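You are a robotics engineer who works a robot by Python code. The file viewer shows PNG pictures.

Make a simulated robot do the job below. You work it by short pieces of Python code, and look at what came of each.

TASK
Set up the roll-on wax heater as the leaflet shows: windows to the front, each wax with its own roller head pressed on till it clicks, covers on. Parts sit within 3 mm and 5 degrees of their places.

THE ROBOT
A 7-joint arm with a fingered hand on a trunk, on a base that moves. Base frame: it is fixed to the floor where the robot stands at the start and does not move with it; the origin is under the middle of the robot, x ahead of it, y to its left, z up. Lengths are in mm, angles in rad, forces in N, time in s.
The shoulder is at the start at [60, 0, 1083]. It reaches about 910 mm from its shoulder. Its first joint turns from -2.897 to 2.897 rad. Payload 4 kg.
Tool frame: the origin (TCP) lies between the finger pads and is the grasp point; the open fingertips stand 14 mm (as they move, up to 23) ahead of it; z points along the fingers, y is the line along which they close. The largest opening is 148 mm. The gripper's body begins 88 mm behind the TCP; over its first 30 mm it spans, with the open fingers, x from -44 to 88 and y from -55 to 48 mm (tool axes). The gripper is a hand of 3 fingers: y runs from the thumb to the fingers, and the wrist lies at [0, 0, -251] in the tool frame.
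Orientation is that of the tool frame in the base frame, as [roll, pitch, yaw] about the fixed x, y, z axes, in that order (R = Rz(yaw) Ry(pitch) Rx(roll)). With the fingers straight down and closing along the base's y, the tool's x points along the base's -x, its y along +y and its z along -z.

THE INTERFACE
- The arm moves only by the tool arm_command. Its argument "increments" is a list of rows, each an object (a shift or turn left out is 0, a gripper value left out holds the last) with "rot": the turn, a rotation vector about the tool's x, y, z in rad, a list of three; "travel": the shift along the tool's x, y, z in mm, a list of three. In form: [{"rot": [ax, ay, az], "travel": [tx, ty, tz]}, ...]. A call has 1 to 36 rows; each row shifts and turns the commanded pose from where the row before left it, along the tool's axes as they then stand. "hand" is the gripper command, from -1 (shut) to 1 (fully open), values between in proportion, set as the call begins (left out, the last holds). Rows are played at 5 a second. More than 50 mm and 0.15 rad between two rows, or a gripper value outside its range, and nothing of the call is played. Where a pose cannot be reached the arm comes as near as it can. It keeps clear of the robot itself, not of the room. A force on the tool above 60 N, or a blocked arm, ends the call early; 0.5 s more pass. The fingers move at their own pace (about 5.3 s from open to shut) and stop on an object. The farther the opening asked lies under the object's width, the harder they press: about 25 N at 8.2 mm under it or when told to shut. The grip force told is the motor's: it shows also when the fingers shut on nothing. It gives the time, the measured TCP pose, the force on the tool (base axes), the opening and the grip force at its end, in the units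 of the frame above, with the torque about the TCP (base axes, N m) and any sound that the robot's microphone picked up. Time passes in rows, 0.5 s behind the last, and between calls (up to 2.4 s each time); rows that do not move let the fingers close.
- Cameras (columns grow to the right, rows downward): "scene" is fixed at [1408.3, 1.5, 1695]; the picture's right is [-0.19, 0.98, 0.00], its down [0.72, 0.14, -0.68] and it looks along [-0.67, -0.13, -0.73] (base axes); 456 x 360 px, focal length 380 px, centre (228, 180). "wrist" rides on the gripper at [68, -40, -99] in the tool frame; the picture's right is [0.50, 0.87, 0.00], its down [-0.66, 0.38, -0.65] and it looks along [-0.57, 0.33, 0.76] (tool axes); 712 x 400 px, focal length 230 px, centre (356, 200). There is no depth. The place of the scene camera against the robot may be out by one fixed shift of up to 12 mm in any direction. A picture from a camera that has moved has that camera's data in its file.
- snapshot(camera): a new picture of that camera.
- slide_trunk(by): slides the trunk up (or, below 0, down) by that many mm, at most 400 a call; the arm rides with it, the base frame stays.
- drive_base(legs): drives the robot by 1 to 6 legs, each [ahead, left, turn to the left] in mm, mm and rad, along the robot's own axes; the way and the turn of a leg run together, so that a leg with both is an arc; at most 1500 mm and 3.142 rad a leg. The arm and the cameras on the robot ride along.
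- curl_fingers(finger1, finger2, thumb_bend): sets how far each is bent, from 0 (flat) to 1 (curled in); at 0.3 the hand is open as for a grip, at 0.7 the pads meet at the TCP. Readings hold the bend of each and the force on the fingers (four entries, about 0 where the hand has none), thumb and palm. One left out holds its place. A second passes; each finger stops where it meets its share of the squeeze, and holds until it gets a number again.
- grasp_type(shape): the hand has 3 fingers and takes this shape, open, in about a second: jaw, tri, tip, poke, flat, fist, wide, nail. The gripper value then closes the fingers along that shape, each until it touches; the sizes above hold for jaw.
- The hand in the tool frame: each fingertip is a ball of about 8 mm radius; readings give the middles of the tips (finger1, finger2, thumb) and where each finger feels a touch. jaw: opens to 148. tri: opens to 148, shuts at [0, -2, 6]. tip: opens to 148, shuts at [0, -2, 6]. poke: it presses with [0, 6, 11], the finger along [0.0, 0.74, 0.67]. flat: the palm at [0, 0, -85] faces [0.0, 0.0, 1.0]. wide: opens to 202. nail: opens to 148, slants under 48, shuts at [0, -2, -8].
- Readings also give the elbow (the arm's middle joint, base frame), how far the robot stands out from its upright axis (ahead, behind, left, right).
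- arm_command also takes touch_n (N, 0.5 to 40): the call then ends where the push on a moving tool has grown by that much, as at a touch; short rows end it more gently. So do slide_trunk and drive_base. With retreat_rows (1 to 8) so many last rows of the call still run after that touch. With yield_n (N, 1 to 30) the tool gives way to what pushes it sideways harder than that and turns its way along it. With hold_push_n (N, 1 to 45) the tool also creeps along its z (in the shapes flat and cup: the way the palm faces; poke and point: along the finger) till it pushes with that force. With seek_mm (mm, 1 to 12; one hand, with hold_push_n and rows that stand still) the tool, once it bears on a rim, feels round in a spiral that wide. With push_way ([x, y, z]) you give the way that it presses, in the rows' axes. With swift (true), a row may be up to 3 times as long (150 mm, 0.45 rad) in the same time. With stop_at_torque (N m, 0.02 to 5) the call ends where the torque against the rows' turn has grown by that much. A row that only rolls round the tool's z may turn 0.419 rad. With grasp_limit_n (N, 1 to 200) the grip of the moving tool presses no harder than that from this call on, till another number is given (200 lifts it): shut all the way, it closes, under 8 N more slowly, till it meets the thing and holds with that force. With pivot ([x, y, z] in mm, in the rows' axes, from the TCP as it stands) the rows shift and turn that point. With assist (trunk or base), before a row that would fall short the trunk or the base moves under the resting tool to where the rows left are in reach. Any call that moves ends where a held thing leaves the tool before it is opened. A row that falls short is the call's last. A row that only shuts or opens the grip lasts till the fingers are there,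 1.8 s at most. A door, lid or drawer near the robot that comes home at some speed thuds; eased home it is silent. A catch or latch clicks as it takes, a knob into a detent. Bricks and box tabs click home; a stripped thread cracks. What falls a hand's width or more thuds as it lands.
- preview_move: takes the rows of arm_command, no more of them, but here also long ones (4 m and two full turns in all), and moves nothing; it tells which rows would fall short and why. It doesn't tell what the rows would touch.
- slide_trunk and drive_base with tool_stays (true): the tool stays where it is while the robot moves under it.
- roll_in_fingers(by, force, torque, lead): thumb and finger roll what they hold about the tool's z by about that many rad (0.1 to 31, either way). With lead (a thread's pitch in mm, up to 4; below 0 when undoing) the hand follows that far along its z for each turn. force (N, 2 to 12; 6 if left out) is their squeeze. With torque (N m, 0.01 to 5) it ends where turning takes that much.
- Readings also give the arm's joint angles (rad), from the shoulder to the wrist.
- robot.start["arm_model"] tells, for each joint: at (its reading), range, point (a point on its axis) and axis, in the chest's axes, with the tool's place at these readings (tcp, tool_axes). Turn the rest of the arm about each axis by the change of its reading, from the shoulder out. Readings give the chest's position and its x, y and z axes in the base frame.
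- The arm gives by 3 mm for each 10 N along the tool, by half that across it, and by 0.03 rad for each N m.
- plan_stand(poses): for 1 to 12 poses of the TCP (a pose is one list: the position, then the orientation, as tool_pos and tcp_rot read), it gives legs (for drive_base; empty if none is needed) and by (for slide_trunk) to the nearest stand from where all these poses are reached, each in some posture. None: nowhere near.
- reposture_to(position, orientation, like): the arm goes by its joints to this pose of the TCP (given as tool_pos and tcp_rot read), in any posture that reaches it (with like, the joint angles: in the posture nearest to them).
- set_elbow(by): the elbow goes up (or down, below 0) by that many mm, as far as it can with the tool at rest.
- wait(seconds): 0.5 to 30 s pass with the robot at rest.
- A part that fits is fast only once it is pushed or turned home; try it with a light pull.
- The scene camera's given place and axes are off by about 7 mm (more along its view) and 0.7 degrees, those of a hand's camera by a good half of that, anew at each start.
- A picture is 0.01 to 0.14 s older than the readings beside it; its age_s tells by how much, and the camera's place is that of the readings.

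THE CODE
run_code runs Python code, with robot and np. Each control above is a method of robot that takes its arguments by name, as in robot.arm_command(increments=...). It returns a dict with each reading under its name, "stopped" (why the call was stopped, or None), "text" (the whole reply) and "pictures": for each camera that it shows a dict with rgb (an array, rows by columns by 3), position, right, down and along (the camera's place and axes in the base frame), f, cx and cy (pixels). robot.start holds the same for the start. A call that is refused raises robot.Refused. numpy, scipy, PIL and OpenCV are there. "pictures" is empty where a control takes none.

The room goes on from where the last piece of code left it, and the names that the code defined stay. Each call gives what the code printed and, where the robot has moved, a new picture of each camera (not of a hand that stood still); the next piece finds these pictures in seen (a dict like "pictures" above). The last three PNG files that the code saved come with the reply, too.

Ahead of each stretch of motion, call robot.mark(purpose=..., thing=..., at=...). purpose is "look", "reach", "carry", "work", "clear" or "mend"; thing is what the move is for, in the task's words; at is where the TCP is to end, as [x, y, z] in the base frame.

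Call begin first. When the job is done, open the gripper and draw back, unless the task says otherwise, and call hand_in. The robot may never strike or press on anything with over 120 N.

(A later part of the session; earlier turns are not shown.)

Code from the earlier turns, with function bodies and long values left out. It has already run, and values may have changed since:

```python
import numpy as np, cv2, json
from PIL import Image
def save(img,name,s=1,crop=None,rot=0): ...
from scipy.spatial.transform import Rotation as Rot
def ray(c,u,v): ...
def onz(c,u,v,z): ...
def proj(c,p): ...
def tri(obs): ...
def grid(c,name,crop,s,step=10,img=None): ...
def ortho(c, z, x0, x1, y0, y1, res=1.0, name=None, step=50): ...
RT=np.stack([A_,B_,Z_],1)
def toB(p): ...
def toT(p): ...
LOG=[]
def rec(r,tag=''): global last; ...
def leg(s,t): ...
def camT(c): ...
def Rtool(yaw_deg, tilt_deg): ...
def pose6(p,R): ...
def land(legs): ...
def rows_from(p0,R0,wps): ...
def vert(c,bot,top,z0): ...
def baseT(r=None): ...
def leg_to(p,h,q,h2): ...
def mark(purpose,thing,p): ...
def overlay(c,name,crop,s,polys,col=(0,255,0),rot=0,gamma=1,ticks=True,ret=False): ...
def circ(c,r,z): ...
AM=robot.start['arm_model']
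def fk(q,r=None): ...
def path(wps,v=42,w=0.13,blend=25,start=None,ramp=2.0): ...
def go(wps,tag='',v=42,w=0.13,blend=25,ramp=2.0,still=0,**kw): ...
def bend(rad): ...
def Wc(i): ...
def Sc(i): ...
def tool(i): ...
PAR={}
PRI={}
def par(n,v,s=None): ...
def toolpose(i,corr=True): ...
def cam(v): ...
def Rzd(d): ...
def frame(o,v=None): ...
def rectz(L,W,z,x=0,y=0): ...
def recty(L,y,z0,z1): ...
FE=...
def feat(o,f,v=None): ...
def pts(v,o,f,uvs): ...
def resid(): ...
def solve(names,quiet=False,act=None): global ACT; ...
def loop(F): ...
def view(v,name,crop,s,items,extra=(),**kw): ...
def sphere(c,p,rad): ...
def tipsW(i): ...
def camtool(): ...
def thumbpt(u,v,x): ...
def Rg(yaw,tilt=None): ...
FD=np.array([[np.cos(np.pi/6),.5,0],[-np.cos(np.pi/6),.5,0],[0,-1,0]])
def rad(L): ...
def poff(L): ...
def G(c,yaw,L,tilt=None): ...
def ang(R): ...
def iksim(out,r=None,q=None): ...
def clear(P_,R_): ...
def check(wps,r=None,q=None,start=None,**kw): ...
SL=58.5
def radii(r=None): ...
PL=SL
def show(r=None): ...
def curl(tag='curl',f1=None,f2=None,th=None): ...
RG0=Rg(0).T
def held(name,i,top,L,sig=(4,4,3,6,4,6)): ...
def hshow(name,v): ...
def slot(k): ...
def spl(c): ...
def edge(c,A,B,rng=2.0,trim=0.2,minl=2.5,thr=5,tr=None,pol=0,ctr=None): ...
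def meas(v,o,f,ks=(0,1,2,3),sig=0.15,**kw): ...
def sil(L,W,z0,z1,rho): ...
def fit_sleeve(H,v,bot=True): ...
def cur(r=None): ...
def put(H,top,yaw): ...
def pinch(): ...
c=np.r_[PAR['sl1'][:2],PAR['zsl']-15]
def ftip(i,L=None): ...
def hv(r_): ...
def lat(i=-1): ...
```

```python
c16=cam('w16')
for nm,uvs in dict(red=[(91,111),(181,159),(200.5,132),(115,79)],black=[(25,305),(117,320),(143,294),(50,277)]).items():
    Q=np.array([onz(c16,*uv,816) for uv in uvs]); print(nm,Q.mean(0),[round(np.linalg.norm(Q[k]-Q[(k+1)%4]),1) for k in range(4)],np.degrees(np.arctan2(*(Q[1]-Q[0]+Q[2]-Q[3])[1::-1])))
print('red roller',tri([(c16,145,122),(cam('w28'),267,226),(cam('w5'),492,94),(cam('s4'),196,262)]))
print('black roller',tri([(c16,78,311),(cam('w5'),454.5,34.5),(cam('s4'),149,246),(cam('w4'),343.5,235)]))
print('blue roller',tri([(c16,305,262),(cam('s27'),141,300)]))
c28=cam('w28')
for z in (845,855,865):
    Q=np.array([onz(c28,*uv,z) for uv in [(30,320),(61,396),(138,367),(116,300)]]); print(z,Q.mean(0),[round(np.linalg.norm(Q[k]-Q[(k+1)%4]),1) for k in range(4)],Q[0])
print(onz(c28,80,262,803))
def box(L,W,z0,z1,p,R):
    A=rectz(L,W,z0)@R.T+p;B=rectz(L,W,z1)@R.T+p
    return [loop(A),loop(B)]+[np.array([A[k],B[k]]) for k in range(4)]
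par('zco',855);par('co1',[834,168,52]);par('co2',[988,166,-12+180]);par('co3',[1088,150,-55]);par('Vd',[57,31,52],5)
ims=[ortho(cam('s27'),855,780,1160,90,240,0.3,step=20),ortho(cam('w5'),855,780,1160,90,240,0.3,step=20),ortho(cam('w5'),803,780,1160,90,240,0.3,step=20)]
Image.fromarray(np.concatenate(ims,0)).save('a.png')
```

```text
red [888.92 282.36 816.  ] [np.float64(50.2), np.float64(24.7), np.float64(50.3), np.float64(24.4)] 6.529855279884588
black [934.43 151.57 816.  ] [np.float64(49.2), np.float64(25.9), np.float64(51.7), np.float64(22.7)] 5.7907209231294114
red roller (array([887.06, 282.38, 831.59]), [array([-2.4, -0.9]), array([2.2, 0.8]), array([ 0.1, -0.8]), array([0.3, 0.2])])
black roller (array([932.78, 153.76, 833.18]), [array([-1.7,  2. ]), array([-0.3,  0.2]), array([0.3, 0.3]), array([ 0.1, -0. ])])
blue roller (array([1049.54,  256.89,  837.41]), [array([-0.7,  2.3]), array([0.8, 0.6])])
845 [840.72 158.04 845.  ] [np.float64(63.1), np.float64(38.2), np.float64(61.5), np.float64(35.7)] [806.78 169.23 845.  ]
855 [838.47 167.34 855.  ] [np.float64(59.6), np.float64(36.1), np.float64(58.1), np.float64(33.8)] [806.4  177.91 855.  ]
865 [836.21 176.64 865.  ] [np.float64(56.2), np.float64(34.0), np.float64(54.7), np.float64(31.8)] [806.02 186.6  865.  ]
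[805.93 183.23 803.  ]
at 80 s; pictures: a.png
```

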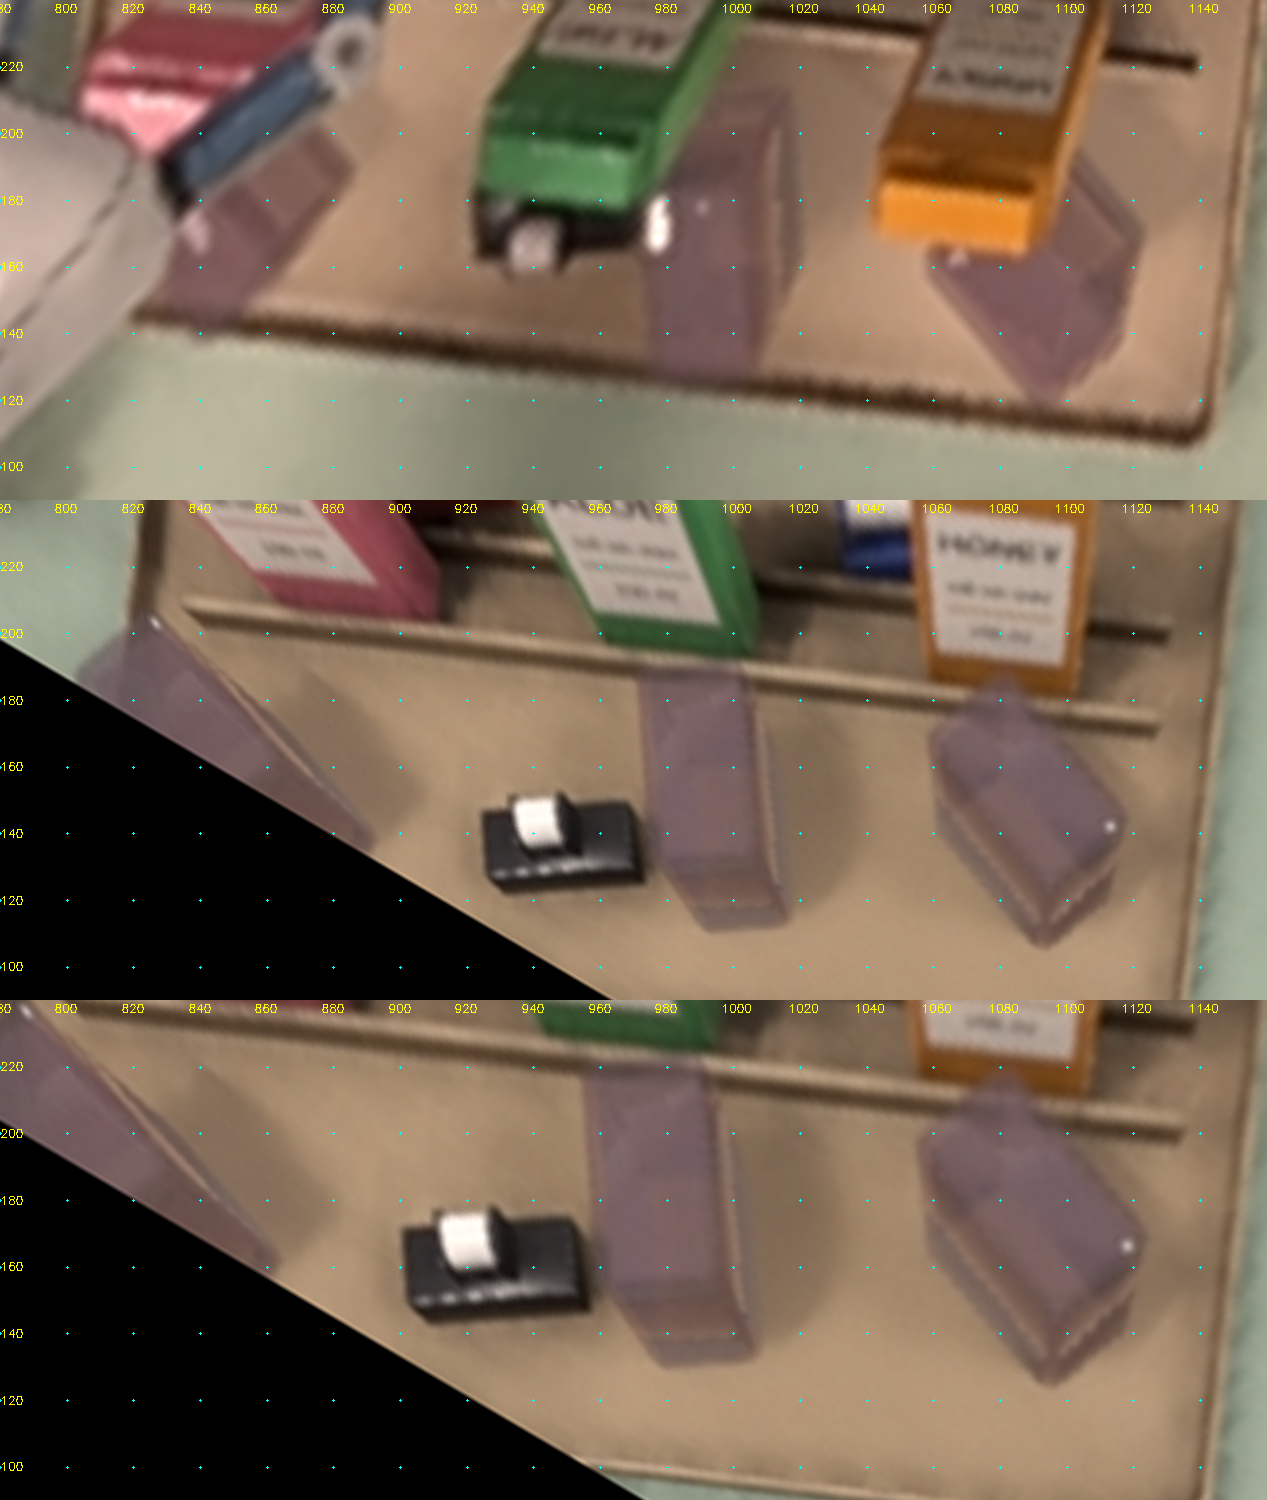

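```python
def fk(q,r=None):
    r=r or last
    R=np.eye(3);t=np.zeros(3);pts_=[];axs=[]
    for i in range(7):
        p=AMP[i];ax=AMA[i]
        pts_.append(R@p+t);axs.append(R@ax)
        Ri=cv2.Rodrigues(ax*(q[i]-AM['at'][i]))[0]
        t=t+R@(p-Ri@p);R=R@Ri
    pts_.append(R@np.array(AM['tcp'])+t)
    C=RT.T@np.array(r['chest axes']).T
    fk.ax=np.array(axs)@C.T
    return np.array(pts_)@C.T+toT(r['chest position']), C@R@np.array(AM['tool_axes']).T
AMP=np.array(AM['point']);AMA=np.array(AM['axis']);AMA/=np.linalg.norm(AMA,axis=1)[:,None]
def iksim(out,r=None,q=None):
    r=r or last; q=np.array(r['joint angles'] if q is None else q,float); res=[]
    for p,R in out:
        for it in range(10):
            P_,R_=fk(q,r); e=np.r_[(p-P_[-1])/300,Rot.from_matrix(R@R_.T).as_rotvec()]
            if np.linalg.norm(e)<1e-3: break
            J=np.r_[np.cross(fk.ax,P_[-1]-P_[:7]).T/300,fk.ax.T]
            q=q+(0.5 if it<3 else 1)*J.T@np.linalg.solve(J@J.T+1e-5*np.eye(6),e)
        res.append((q.copy(),)+fk(q,r))
    return res
def G(c,yaw,L,tilt=None,roll=0):
    R=Rzd(yaw)@Rot.from_euler('y',roll,degrees=True).as_matrix()@Rg(0,tilt); return np.array(c,float)-R@poff(L),R
seq=[('hiH',[530,332,1055],0,0),('slH',[530,332,915],0,0),('caH',[1081,218,908],-6.5,0),('hiH',[530,332,1065],0,0),('inH',[530,332,940],0,0),('caR',[863,244,908],-6.5,0),('caA',[972,231,908],-6.5,0),('inA',[700,332,940],0,0),
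 ('blue',[1050,257,812],8,0),('black',[911,154,812],5,0),('red',[888,282,812],6.5,0),('co1',[838,171,835],-47,15),('co2',[989,158,845],-87,0),('co3',[1088,152,845],-54,0)]
for a0 in (670,700,725):
    fake=dict(last); fake['chest position']=list(toB([a0,-470,1148])); q=np.array(last['joint angles']); st=fk(q,fake); st=(st[0][-1],Rot.from_matrix(st[1]).as_matrix()); line=[]
    for nm,c_,yw,rl in seq:
        t=G(c_,yw,52,roll=rl); up=lambda s:(np.r_[s[0][:2],1050],s[1])
        _,out=path([up(st),up(t),t],start=st,blend=0); res=iksim(out,fake,q); q,P_,R_=res[-1]; st=t
        line.append('%s %d/%d r%d'%(nm,*clear(P_,R_),np.linalg.norm(P_[5]-P_[1])))
    print(a0,' | '.join(line),q)
```

```text
670 hiH 297/121 r635 | slH 294/41 r623 | caH 23/227 r633 | hiH 297/127 r637 | inH 296/59 r623 | caR 103/58 r549 | caA 48/162 r582 | inA 250/59 r607 | blue 48/15 r490 | black -14/96 r511 | red 65/86 r615 | co1 81/5 r471 | co2 96/20 r596 | co3 11/151 r578 [ 0.15  1.26 -0.76  1.25  1.12  0.36  0.76]
700 hiH 274/121 r642 | slH 273/40 r630 | caH 31/235 r614 | hiH 273/127 r644 | inH 274/59 r630 | caR 102/58 r540 | caA 49/162 r568 | inA 237/59 r607 | blue -45/201 r658 | black -10/96 r497 | red 68/85 r605 | co1 103/5 r465 | co2 73/65 r587 | co3 -10/197 r563 [ 0.58  1.07  0.1   1.34  1.97 -0.34 -0.66]
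725 hiH 253/121 r649 | slH 253/39 r637 | caH 36/243 r600 | hiH 251/127 r651 | inH 255/59 r637 | caR 101/58 r534 | caA 49/162 r557 | inA 224/59 r607 | blue -28/204 r645 | black -11/96 r486 | red 65/89 r597 | co1 103/5 r461 | co2 96/22 r581 | co3 11/156 r551 [ 0.01  1.21 -0.77  1.4   1.19  0.31  0.73]
at 80 s; pictures: none, as the robot has not moved
```

```python
s=slot(0)
mark('carry','last heater sleeve to the HONEY pocket',G(s+[0,0,70],0,SL)[0])
r=go([G(c+[0,0,110],-6.8,SL),G([835,322,1056],-4,SL)],'lift',blend=14,v=38,ramp=2.5)
p,hh=baseT(); print(p,np.degrees(hh))
r=robot.drive_base(legs=[leg_to(p,hh,[682,-470],hh)]); rec(r,'drive4'); show(); print(baseT())
wp=[G([535,322,1055],-1,SL),G(s+[0,-6,103+70],-1,SL),G(s+[-1,-1.5,103+13],-1,SL)]
res=check(wp,blend=14)
r=go(wp,'hover',blend=14,v=36,ramp=3)
i=len(LOG)-1;v='w%d'%i
held('H1',i,15,SL,sig=(4,4,1.5,6,3,6)); PAR['H1'][:2]+=[1,2]
fit_sleeve('H1',v); print(slot(0))
view(v,'a.png',(200,80,420,300),5,[('H1','inn out end bot'),('heat','p0')])
view('s%d'%i,'c.png',(245,135,330,230),10,[('H1','inn bot'),('heat','p0')])
```

```text
#30 stop: None pinch [ 835.01  322.02 1056.4 ] ang [-4.05 36.09 -0.04] F [-0.32  0.17 -1.1 ] M [-0.01  0.02  0.  ] elbow [ 733. -124. 1304.] chest z 1147.6 clear [168. 137.]
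   r,z [[50.1, 6.4], [40.1, 5.8], [40.8, 6.0]] ff [0.0, 11.0, 0.1, 0.0, 10.9, 0.0] grip 10.8 q [-0.389, 1.021, -0.908, 1.012, 0.988, 0.806, 0.644]
    {'touch': [None, [-32.2, 16.1, 7.0], [-2.4, -35.6, 5.4]]}
[ 819.23 -470.59] 89.66791603584615
#31 stop: None pinch [ 696.46  322.63 1055.42] ang [-4.14 36.14  0.03] F [ 0.19 -0.35 -1.4 ] M [ 0.04  0.02 -0.03] elbow [ 596. -124. 1304.] chest z 1148.2 clear [270. 117.]
   r,z [[50.1, 6.4], [40.1, 5.8], [40.8, 6.0]] ff [0.1, 11.0, 0.0, 0.0, 11.0, 0.0] grip 10.6 q [-0.389, 1.021, -0.908, 1.016, 0.988, 0.803, 0.642]
    {'touch': [None, [-32.6, 16.6, 4.7], [-3.1, -35.6, 6.6]]}
(array([ 679.75, -469.3 ]), np.float64(1.5651362277346896))
rows 9 clear blue/leaf [273.  71.] max reach 628 end elbow [ 524. -122. 1237.] q [-0.59  1.24 -0.93  0.88  0.97  0.71  0.92]
#32 stop: None pinch [529.35 332.24 962.27] ang [-1.1  35.7   0.07] F [-0.06  0.31 -0.7 ] M [0.02 0.01 0.02] elbow [ 524. -125. 1236.] chest z 1148.2 clear [290.  72.]
   r,z [[50.1, 6.4], [40.1, 5.8], [40.8, 6.0]] ff [0.0, 11.0, 0.0, 0.0, 11.0, 0.0] grip 10.7 q [-0.588, 1.241, -0.92, 0.874, 0.955, 0.714, 0.934]
    {'touch': [None, [-31.3, 16.0, 5.9], [-2.9, -35.7, 6.2]]}
rms 0.5
  H1 [  0.28 -11.95  -2.82  -0.61   0.72   2.15] +- [0.16 0.07 0.23 0.23 0.09 0.32]
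H1 rel [ 0.28  1.92 -0.32 -0.61  0.72  2.15] world top [529.68 334.23 976.94] ypr [ 1.05 -0.89  0.82]
 bottom [528.18 332.54 869.96]
[530.56 333.72 846.6 ]
at 86 s; pictures: scene, wrist, a.png, c.png
```

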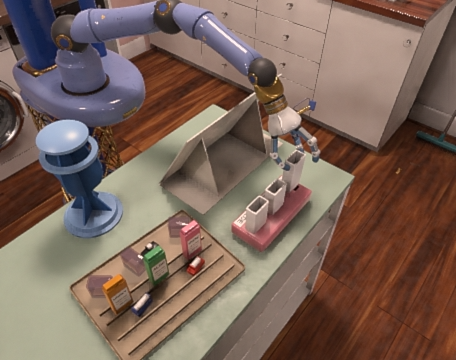

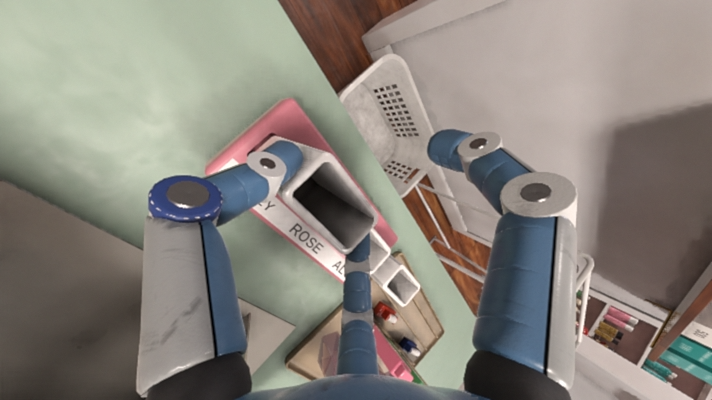

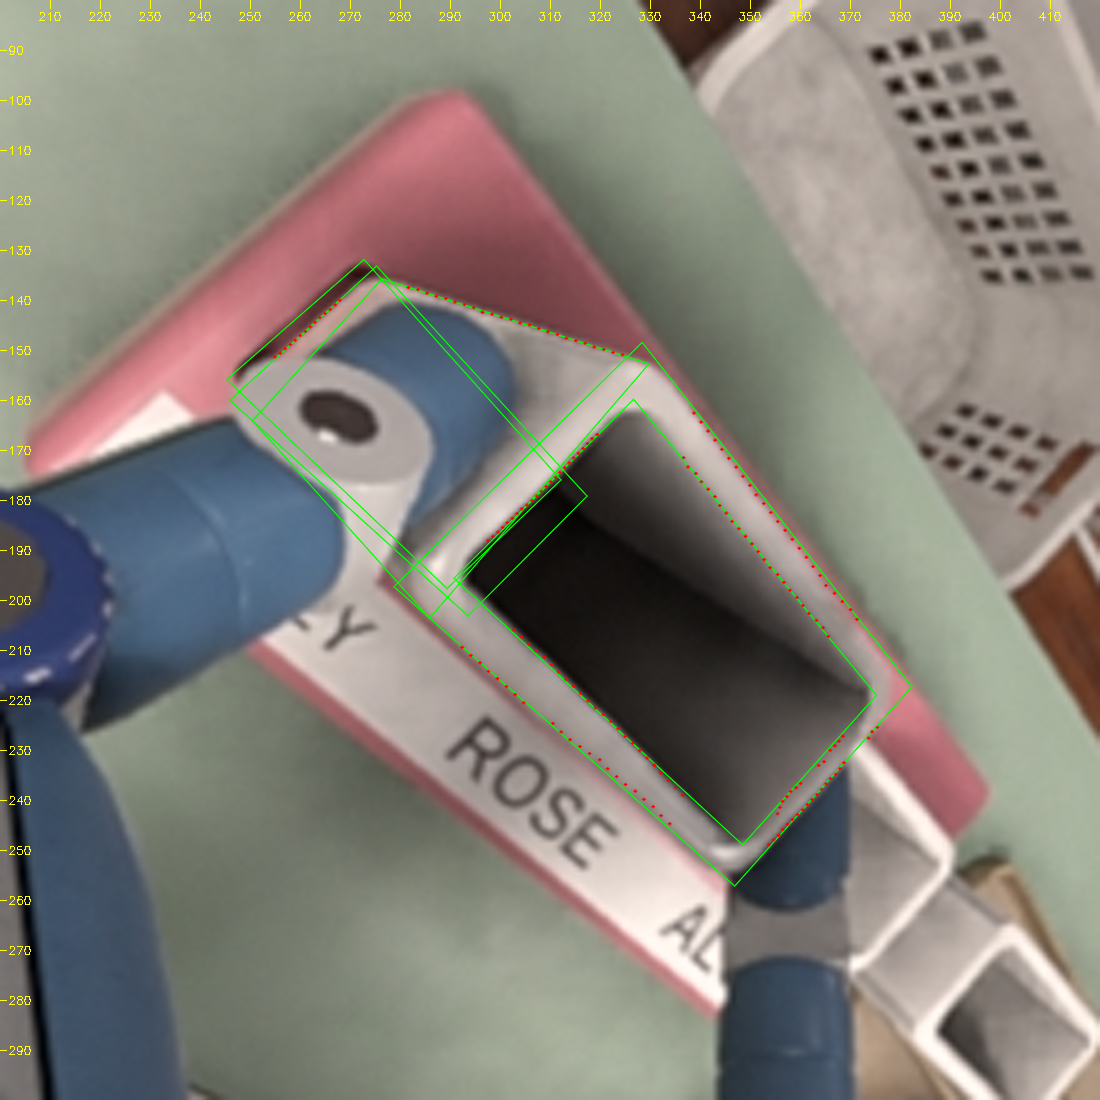

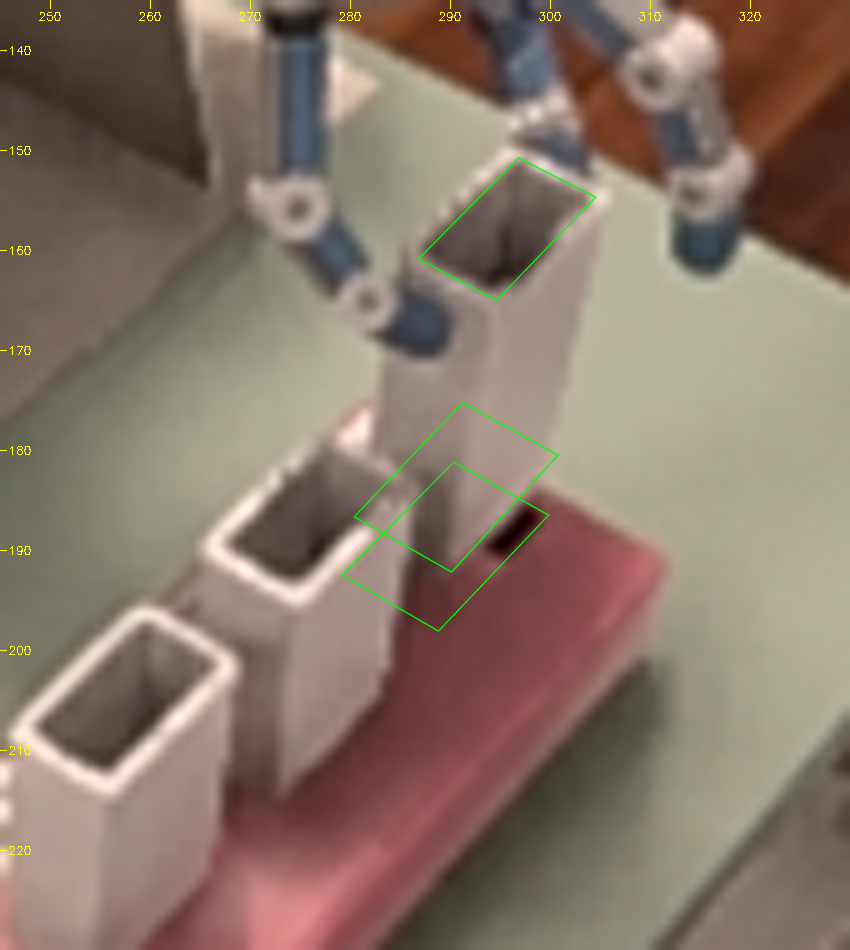

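```python
meas('w32','heat','p0',(3,),rng=2,tr=(0.2,0.7)); solve(['v32'],act=['heat'])
wp=[put('H1',s+[-0.3,0,117+8],0.1),put('H1',s+[-0.3,0,117-38],0.1)]
res=check(wp)
r=go(wp,'insert',v=5,w=0.015,blend=2,touch_n=4); lat()
```

```text
rms 0.35
  v32 [ 0.59  0.    0.1  -0.   -0.23  0.02] +- [0.16 0.4  0.39 0.7  0.69 0.7 ]
rows 4 clear blue/leaf [290.  37.] max reach 627 end elbow [ 518. -119. 1211.] q [-0.6   1.32 -0.9   0.9   0.98  0.61  0.93]
#33 stop: stopped in row 13: the force on the tool changed by as much as was asked; the commanded pose now lies on the row's line, as far along as the tool got pinch [530.62 331.44 915.9 ] ang [-1.78 36.9  -1.17] F [ 1.84 -0.03  0.6 ] M [-0.01 -0.03 -0.02] elbow [ 515. -121. 1213.] chest z 1148.2 clear [291.  42.]
   r,z [[50.1, 6.4], [39.5, 6.6], [41.6, 6.1]] ff [0.0, 10.3, 0.1, 0.1, 9.5, 0.1] grip 9.7 q [-0.604, 1.302, -0.892, 0.909, 0.96, 0.607, 0.935]
    {'touch': [None, [-32.2, 15.3, 6.3], [-2.8, -37.9, 6.2]], 'stopped in row 13': "the force on the tool changed by as much as was asked; the commanded pose now lies on the row's line, as far along as the tool got"}
   lateral [-0.8  0.2  0.4] f2 [34.12  1.65  0.46] th [-36.23   0.91   0.54]
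at 89 s; pictures: scene, wrist
```

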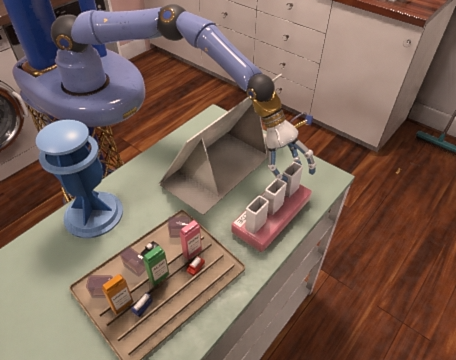

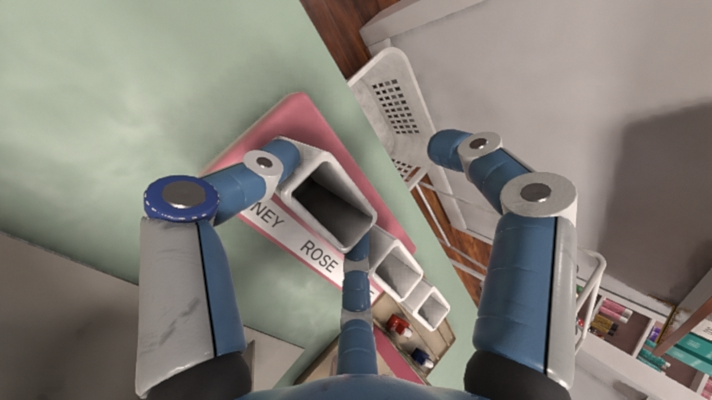

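```python
p,R=cur()
mark('clear','heater sleeve in the HONEY pocket',p+[0,-8,50])
curl('open',f2=47,th=48)
CL=50; PL=CL
c=np.r_[PAR['caA'][:2],911]
mark('reach','aloe wax cartridge',G(c,-6.6,CL)[0])
wp=[(p+[0,-8,72],R),G(c+[-10,0,82],-6.6,CL),G(c+[0,-1,25],-6.6,CL)]
res=check(wp,blend=15)
r=go(wp,'preA',blend=15,v=40,ramp=3,hand=hv(47)); lat()
i=len(LOG)-1
view('w%d'%i,'a.png',(90,0,400,280),4.5,[('caA','neck sho'),('caR','neck sho')])
```

```text
#34 stop: None pinch [530.45 331.49 915.36] ang [-1.86 36.91 -1.09] F [-0.45  0.21  0.6 ] M [-0.01  0.02 -0.02] elbow [ 515. -121. 1213.] chest z 1148.2 clear [291.  40.]
   r,z [[50.1, 6.4], [50.6, 6.5], [50.2, 6.6]] ff [0.1, 0.6, 0.1, 0.1, 0.0, 0.0] grip 0.4 q [-0.602, 1.304, -0.89, 0.908, 0.962, 0.606, 0.937]
    {'mean force': [-0.53, 0.13, 0.06], 'touch': [None, [-51.9, 36.5, -4.1], None]}
rows 16 clear blue/leaf [62. 38.] max reach 623 end elbow [ 756. -116. 1299.] q [ 0.18  1.02 -0.56  1.26  1.26  0.63 -0.16]
#35 stop: None pinch [972.08 229.65 933.51] ang [-6.83 36.01  0.36] F [0.92 0.61 0.3 ] M [-0.02 -0.01  0.03] elbow [ 757. -117. 1298.] chest z 1148.2 clear [ 61. 158.]
   r,z [[47.1, 6.2], [45.3, 5.8], [47.0, 5.9]] ff [0.0, 0.0, 0.0, 0.0, 0.0, 0.0] grip 0.2 q [0.187, 1.019, -0.555, 1.262, 1.265, 0.635, -0.159]
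   lateral [-1.1 -0.6 -0.2] f2 [39.54 -2.57 -1.62] th [-40.6   -3.8   -2.64]
at 94 s; pictures: scene, wrist, a.png
```

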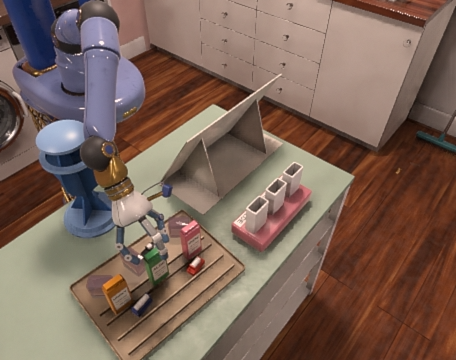

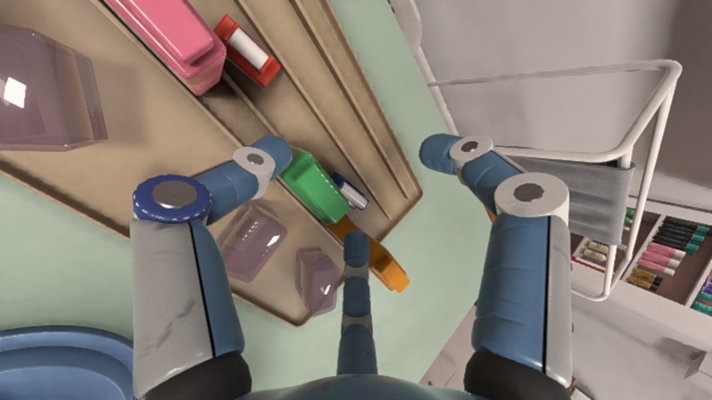

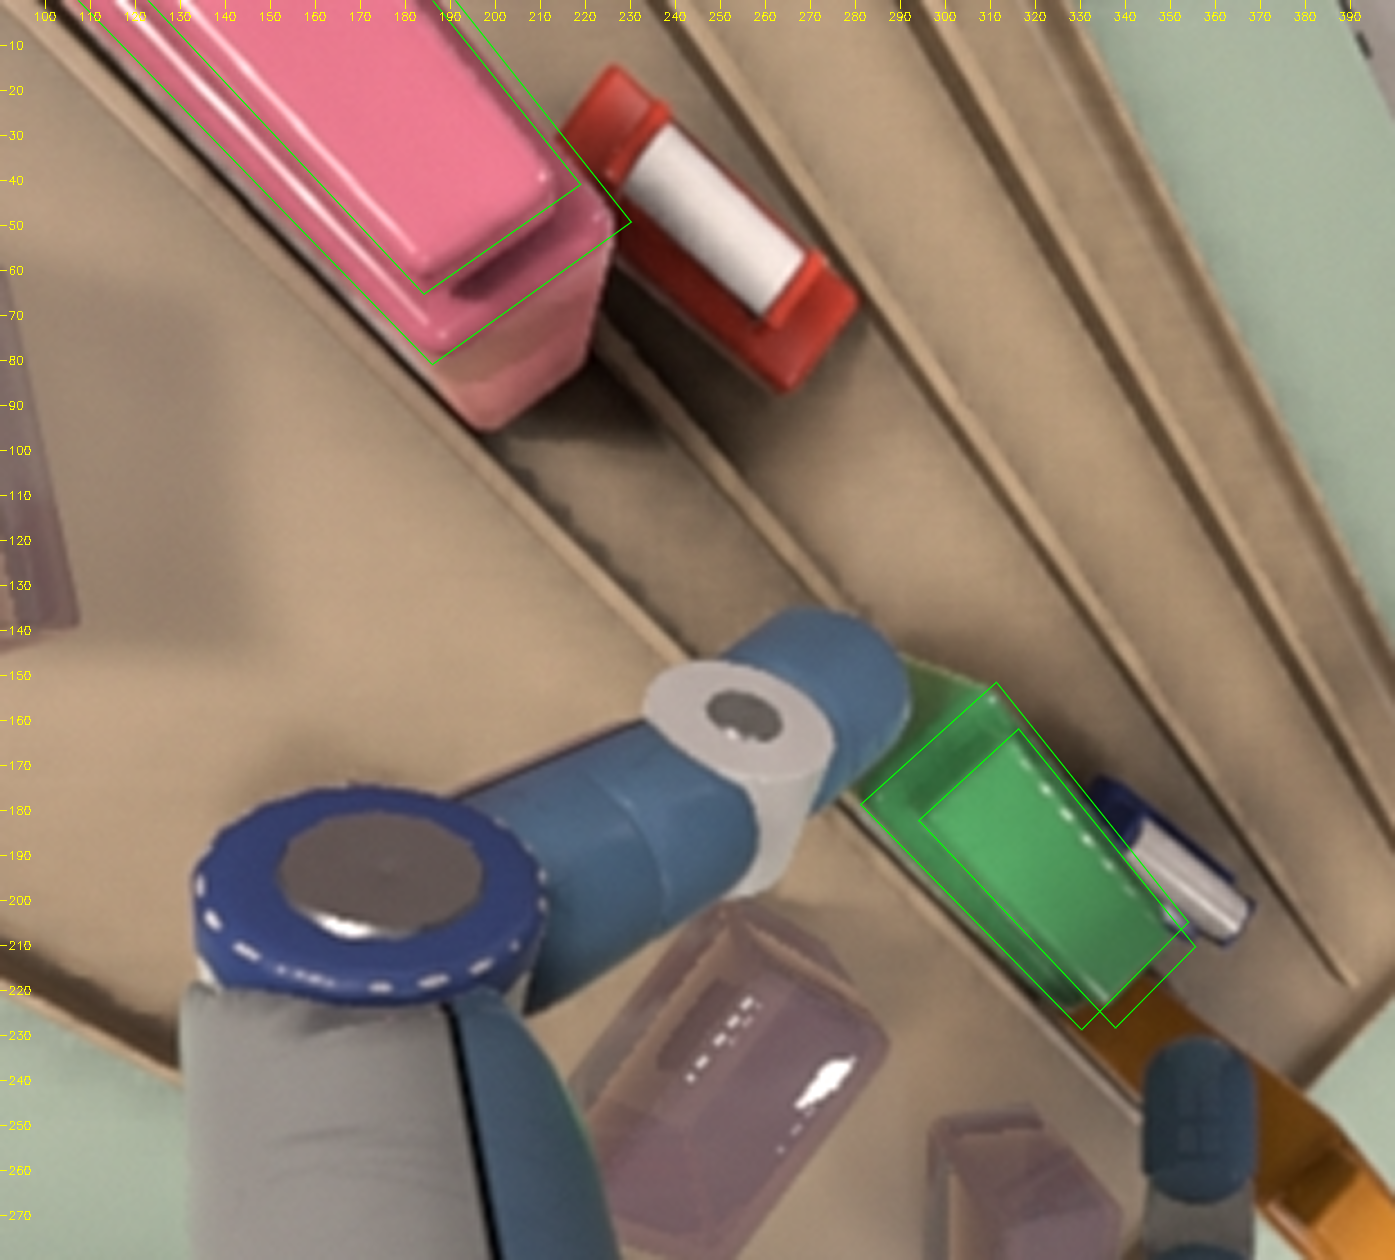

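```python
PAR['zca'][0]-=1.5; PAR['Cl'][1:]+=1.5; PAR['Cn'][:]=[42.5,16.5,9]
OR=(1,0,-1);PK=(1,-1,0);GR=(-1,1,0)
for rg in (3,2):
    meas('w7','caH','neck',(1,2),rng=rg,pol=OR);meas('w7','caH','sho',(0,3),rng=rg,pol=(1,1,-1),thr=2)
    meas('w5','caR','neck',(2,),rng=rg,pol=(0,-1,-1),tr=(0.1,0.45));meas('w5','caH','neck',(2,),rng=rg,pol=OR)
    meas('w35','caA','neck',(1,),rng=rg,pol=GR);meas('w35','caA','sho',(0,2),rng=rg,pol=GR,tr=(0.45,0.9));meas('w35','caR','sho',(2,),rng=rg,pol=PK,tr=(0.2,0.5))
    meas('w4','caH','neck',(2,),rng=rg,pol=OR);meas('w4','caA','neck',(2,),rng=rg,pol=GR)
    meas('s33','caH','neck',(0,3),rng=rg*.6,pol=OR);meas('s33','caR','neck',(0,3),rng=rg*.6,pol=(1,0,0.5));meas('s33','caA','neck',(0,3),rng=rg*.6,pol=GR)
    solve(['zca','Cl','Cn','Cd','caA','caR','caH','v35'],act=['caA','caR','caH'],quiet=rg>2)
view('w7','a.png',(230,0,330,145),7,[('caH','neck sho labf')])
view('w35','b.png',(90,0,400,280),4,[('caA','neck sho'),('caR','neck sho')])
```

```text
rms 0.45
  zca [927.81] +- [0.33]
  Cl [ 40.7  -95.55 -33.89] +- [0.14 0.39 0.37]
  Cn [40.64 15.74  9.36] +- [0.46 0.44 0.56]
  Cd [50.05 23.48] +- [0.33 0.14]
  caA [971.83 231.17  -6.54] +- [0.13 0.11 0.35]
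  caR [862.67 243.99  -6.85] +- [0.15 0.11 0.35]
  caH [1081.17  218.05   -6.41] +- [0.09 0.08 0.21]
  v35 [ 0.12  0.41  0.28  0.05  0.05 -0.34] +- [0.28 0.13 0.34 0.7  0.7  0.67]
at 94 s; pictures: a.png, b.png
```

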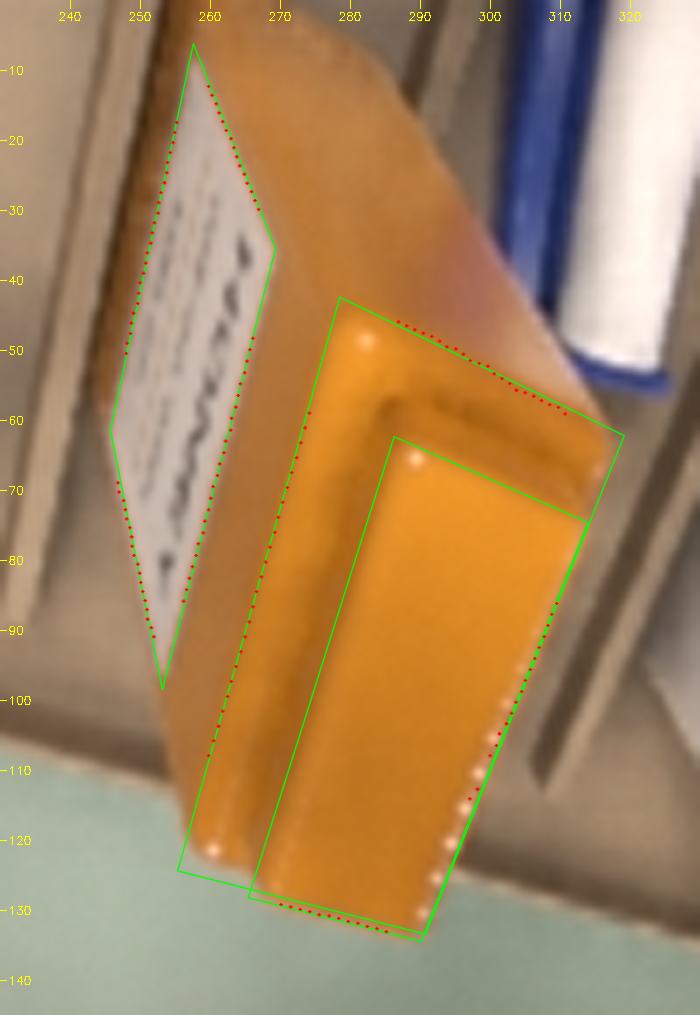

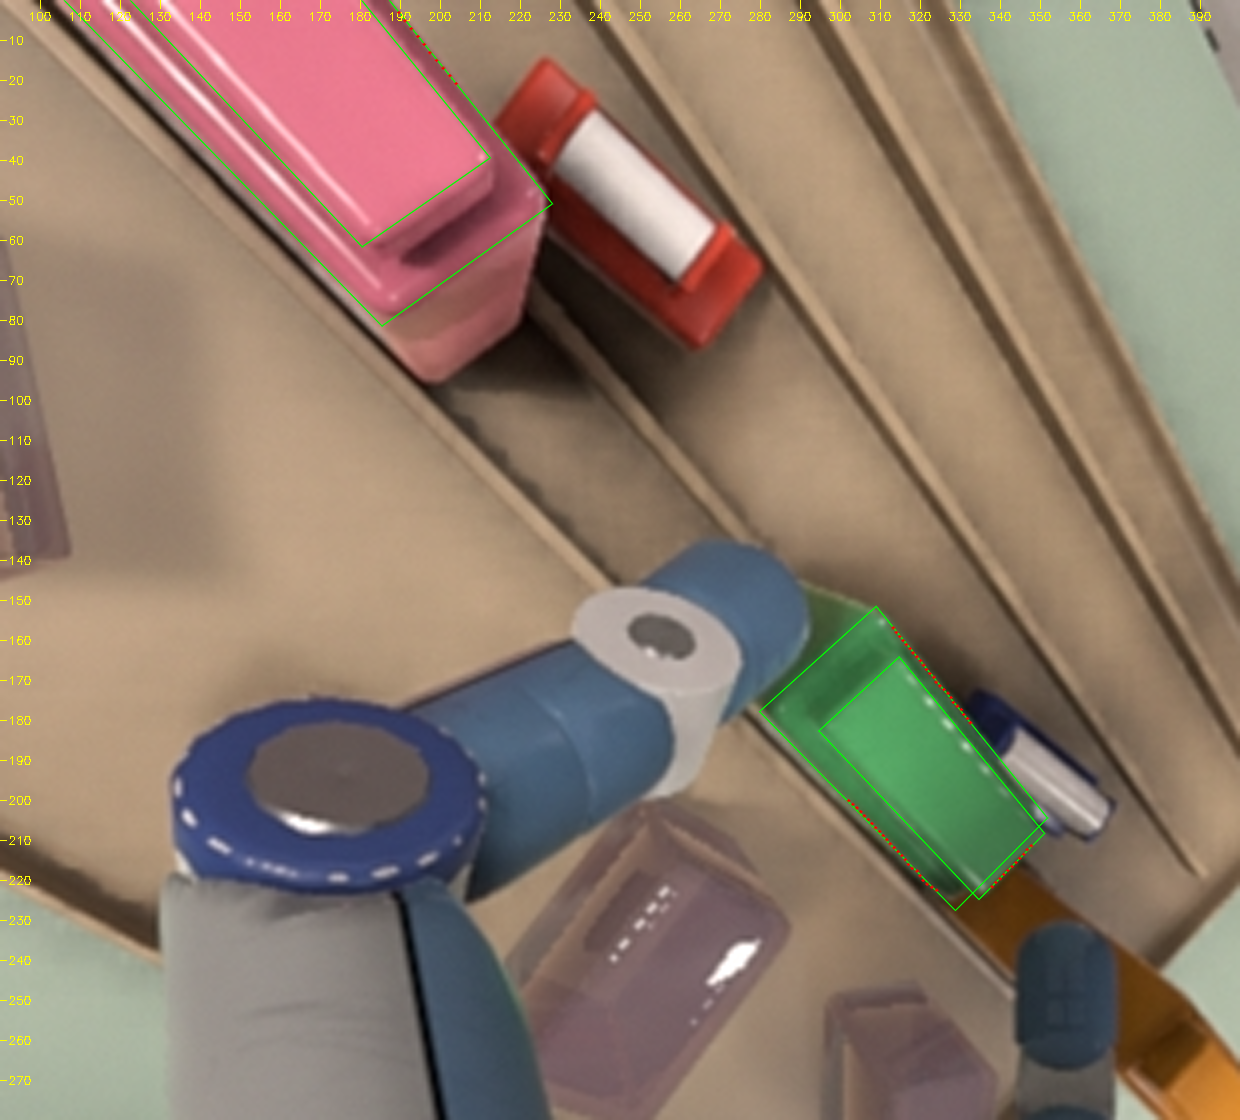

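```python
c=np.r_[PAR['caA'][:2],910.5]
r=go([G(c,-6.6,CL)],'down',v=12)
curl('grip',f2=30,th=33); lat(); iG=len(LOG)-1
assert last['grip_force']>6
s=slot(2); ZS=931
wp=[G(c+[0,0,150],-6.6,CL),G([800,325,ZS+107.5+28],-1,CL),G([s[0]-1,s[1]-1.5,ZS+107.5+22],-1,CL),G([s[0]-1,s[1]-1.5,ZS+107.5+10],-1,CL)]
res=check(wp,blend=14)
mark('carry','aloe wax cartridge into the ALOE sleeve',G([s[0],s[1],942],0,CL)[0])
r=go(wp,'hover',blend=14,v=36,ramp=3); lat()
```

```text
#36 stop: None pinch [972.7  231.07 911.43] ang [-6.36 35.82 -0.14] F [0.31 0.06 0.1 ] M [-0.01 -0.03 -0.01] elbow [ 760. -112. 1287.] chest z 1148.2 clear [ 51. 161.]
   r,z [[47.1, 6.2], [45.3, 5.8], [47.0, 5.9]] ff [0.1, 0.1, 0.0, 0.1, 0.0, 0.0] grip 0.0 q [0.201, 1.054, -0.524, 1.255, 1.292, 0.6, -0.204]
#37 stop: None pinch [972.75 231.04 910.9 ] ang [-6.4  35.84 -0.05] F [-0.08 -0.27 -0.9 ] M [ 0.   -0.01 -0.01] elbow [ 763. -112. 1286.] chest z 1148.2 clear [ 50. 162.]
   r,z [[47.1, 6.2], [32.2, 6.8], [36.3, 5.5]] ff [0.0, 12.4, 0.0, 0.0, 12.4, 0.0] grip 12.5 q [0.202, 1.056, -0.524, 1.255, 1.292, 0.6, -0.204]
    {'mean force': [-0.06, 0.18, 0.13], 'touch': [None, [-25.4, 13.8, 7.3], [-1.5, -30.8, 5.5]]}
   lateral [-1.1 -1.5 -0.4] f2 [28.62  3.94  1.87] th [-31.24   0.16   0.73]
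rows 13 clear blue/leaf [ 56. 118.] max reach 622 end elbow [ 612. -115. 1302.] q [-0.32  1.02 -0.81  0.97  0.94  0.79  0.6 ]
#38 stop: None pinch [ 698.39  333.05 1048.71] ang [-1.33 36.34 -0.21] F [ 0.1   0.85 -1.6 ] M [-0.01  0.    0.01] elbow [ 609. -117. 1301.] chest z 1148.3 clear [262. 118.]
   r,z [[47.1, 6.2], [32.2, 6.8], [35.3, 6.2]] ff [0.0, 12.9, 0.0, 0.1, 13.1, 0.1] grip 13.5 q [-0.33, 1.026, -0.817, 0.972, 0.948, 0.784, 0.604]
    {'touch': [None, [-24.4, 14.6, 7.0], [-1.8, -31.2, 5.7]]}
   lateral [-1.1 -1.5  0.1] f2 [28.62  3.94  1.87] th [-30.62   1.32   0.71]
at 100 s; pictures: scene, wrist
```

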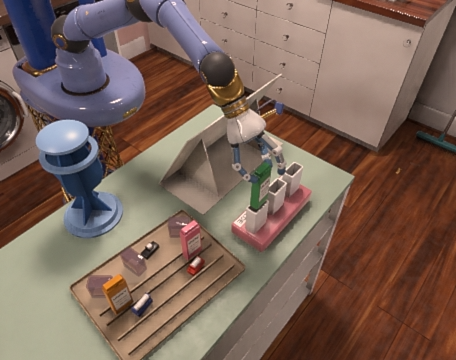

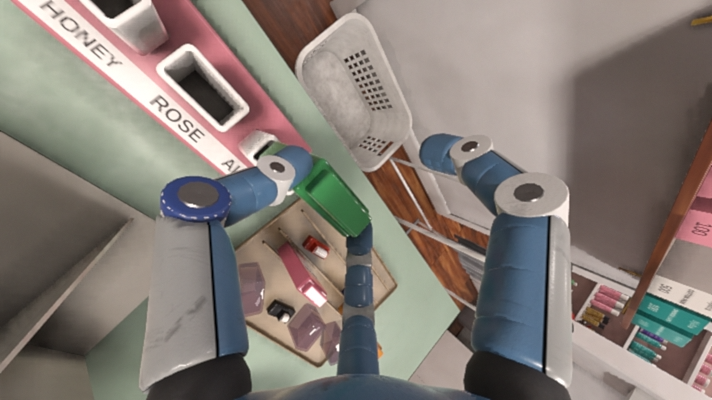

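```python
# strip as a landmark
PAR['St'][:]=[250,-47,-25]
def unproj(v,uv,z): return onz(cam(v),*uv,z)
p,R=frame('heat'); print([R.T@(unproj('w25',uv,p[2])-p) for uv in [(64,91),(101,62),(340,277)]])
par('Ch',[120,3],[10,1])
FE['cbot']=lambda:rectz(*PAR['Cd'],-PAR['Ch'][0])
FE['cend']=lambda:sil(*PAR['Cd'],-PAR['Cn'][2],-PAR['Ch'][0],PAR['Ch'][1])
held('HA',38,17,CL,sig=(4,4,1.5,6,3,6)); PAR['HA'][:2]+=[-1,2.5]; PAR['HA'][5]=2.5
view('w38','a.png',(235,115,385,255),8,[('HA','neck sho cend cbot'),('SA','inn')])
view('w37','b.png',(235,115,385,255),6,[('caA','cbot')],gamma=0.7)
view('s38','c.png',(230,140,315,235),10,[('HA','neck labb cbot'),('SA','inn')],gamma=0.7)
```

```text
[array([-120.17,  -50.34,    0.  ]), array([-120.05,  -27.84,    0.  ]), array([118.47, -49.88,   0.  ])]
at 100 s; pictures: a.png, b.png, c.png
```

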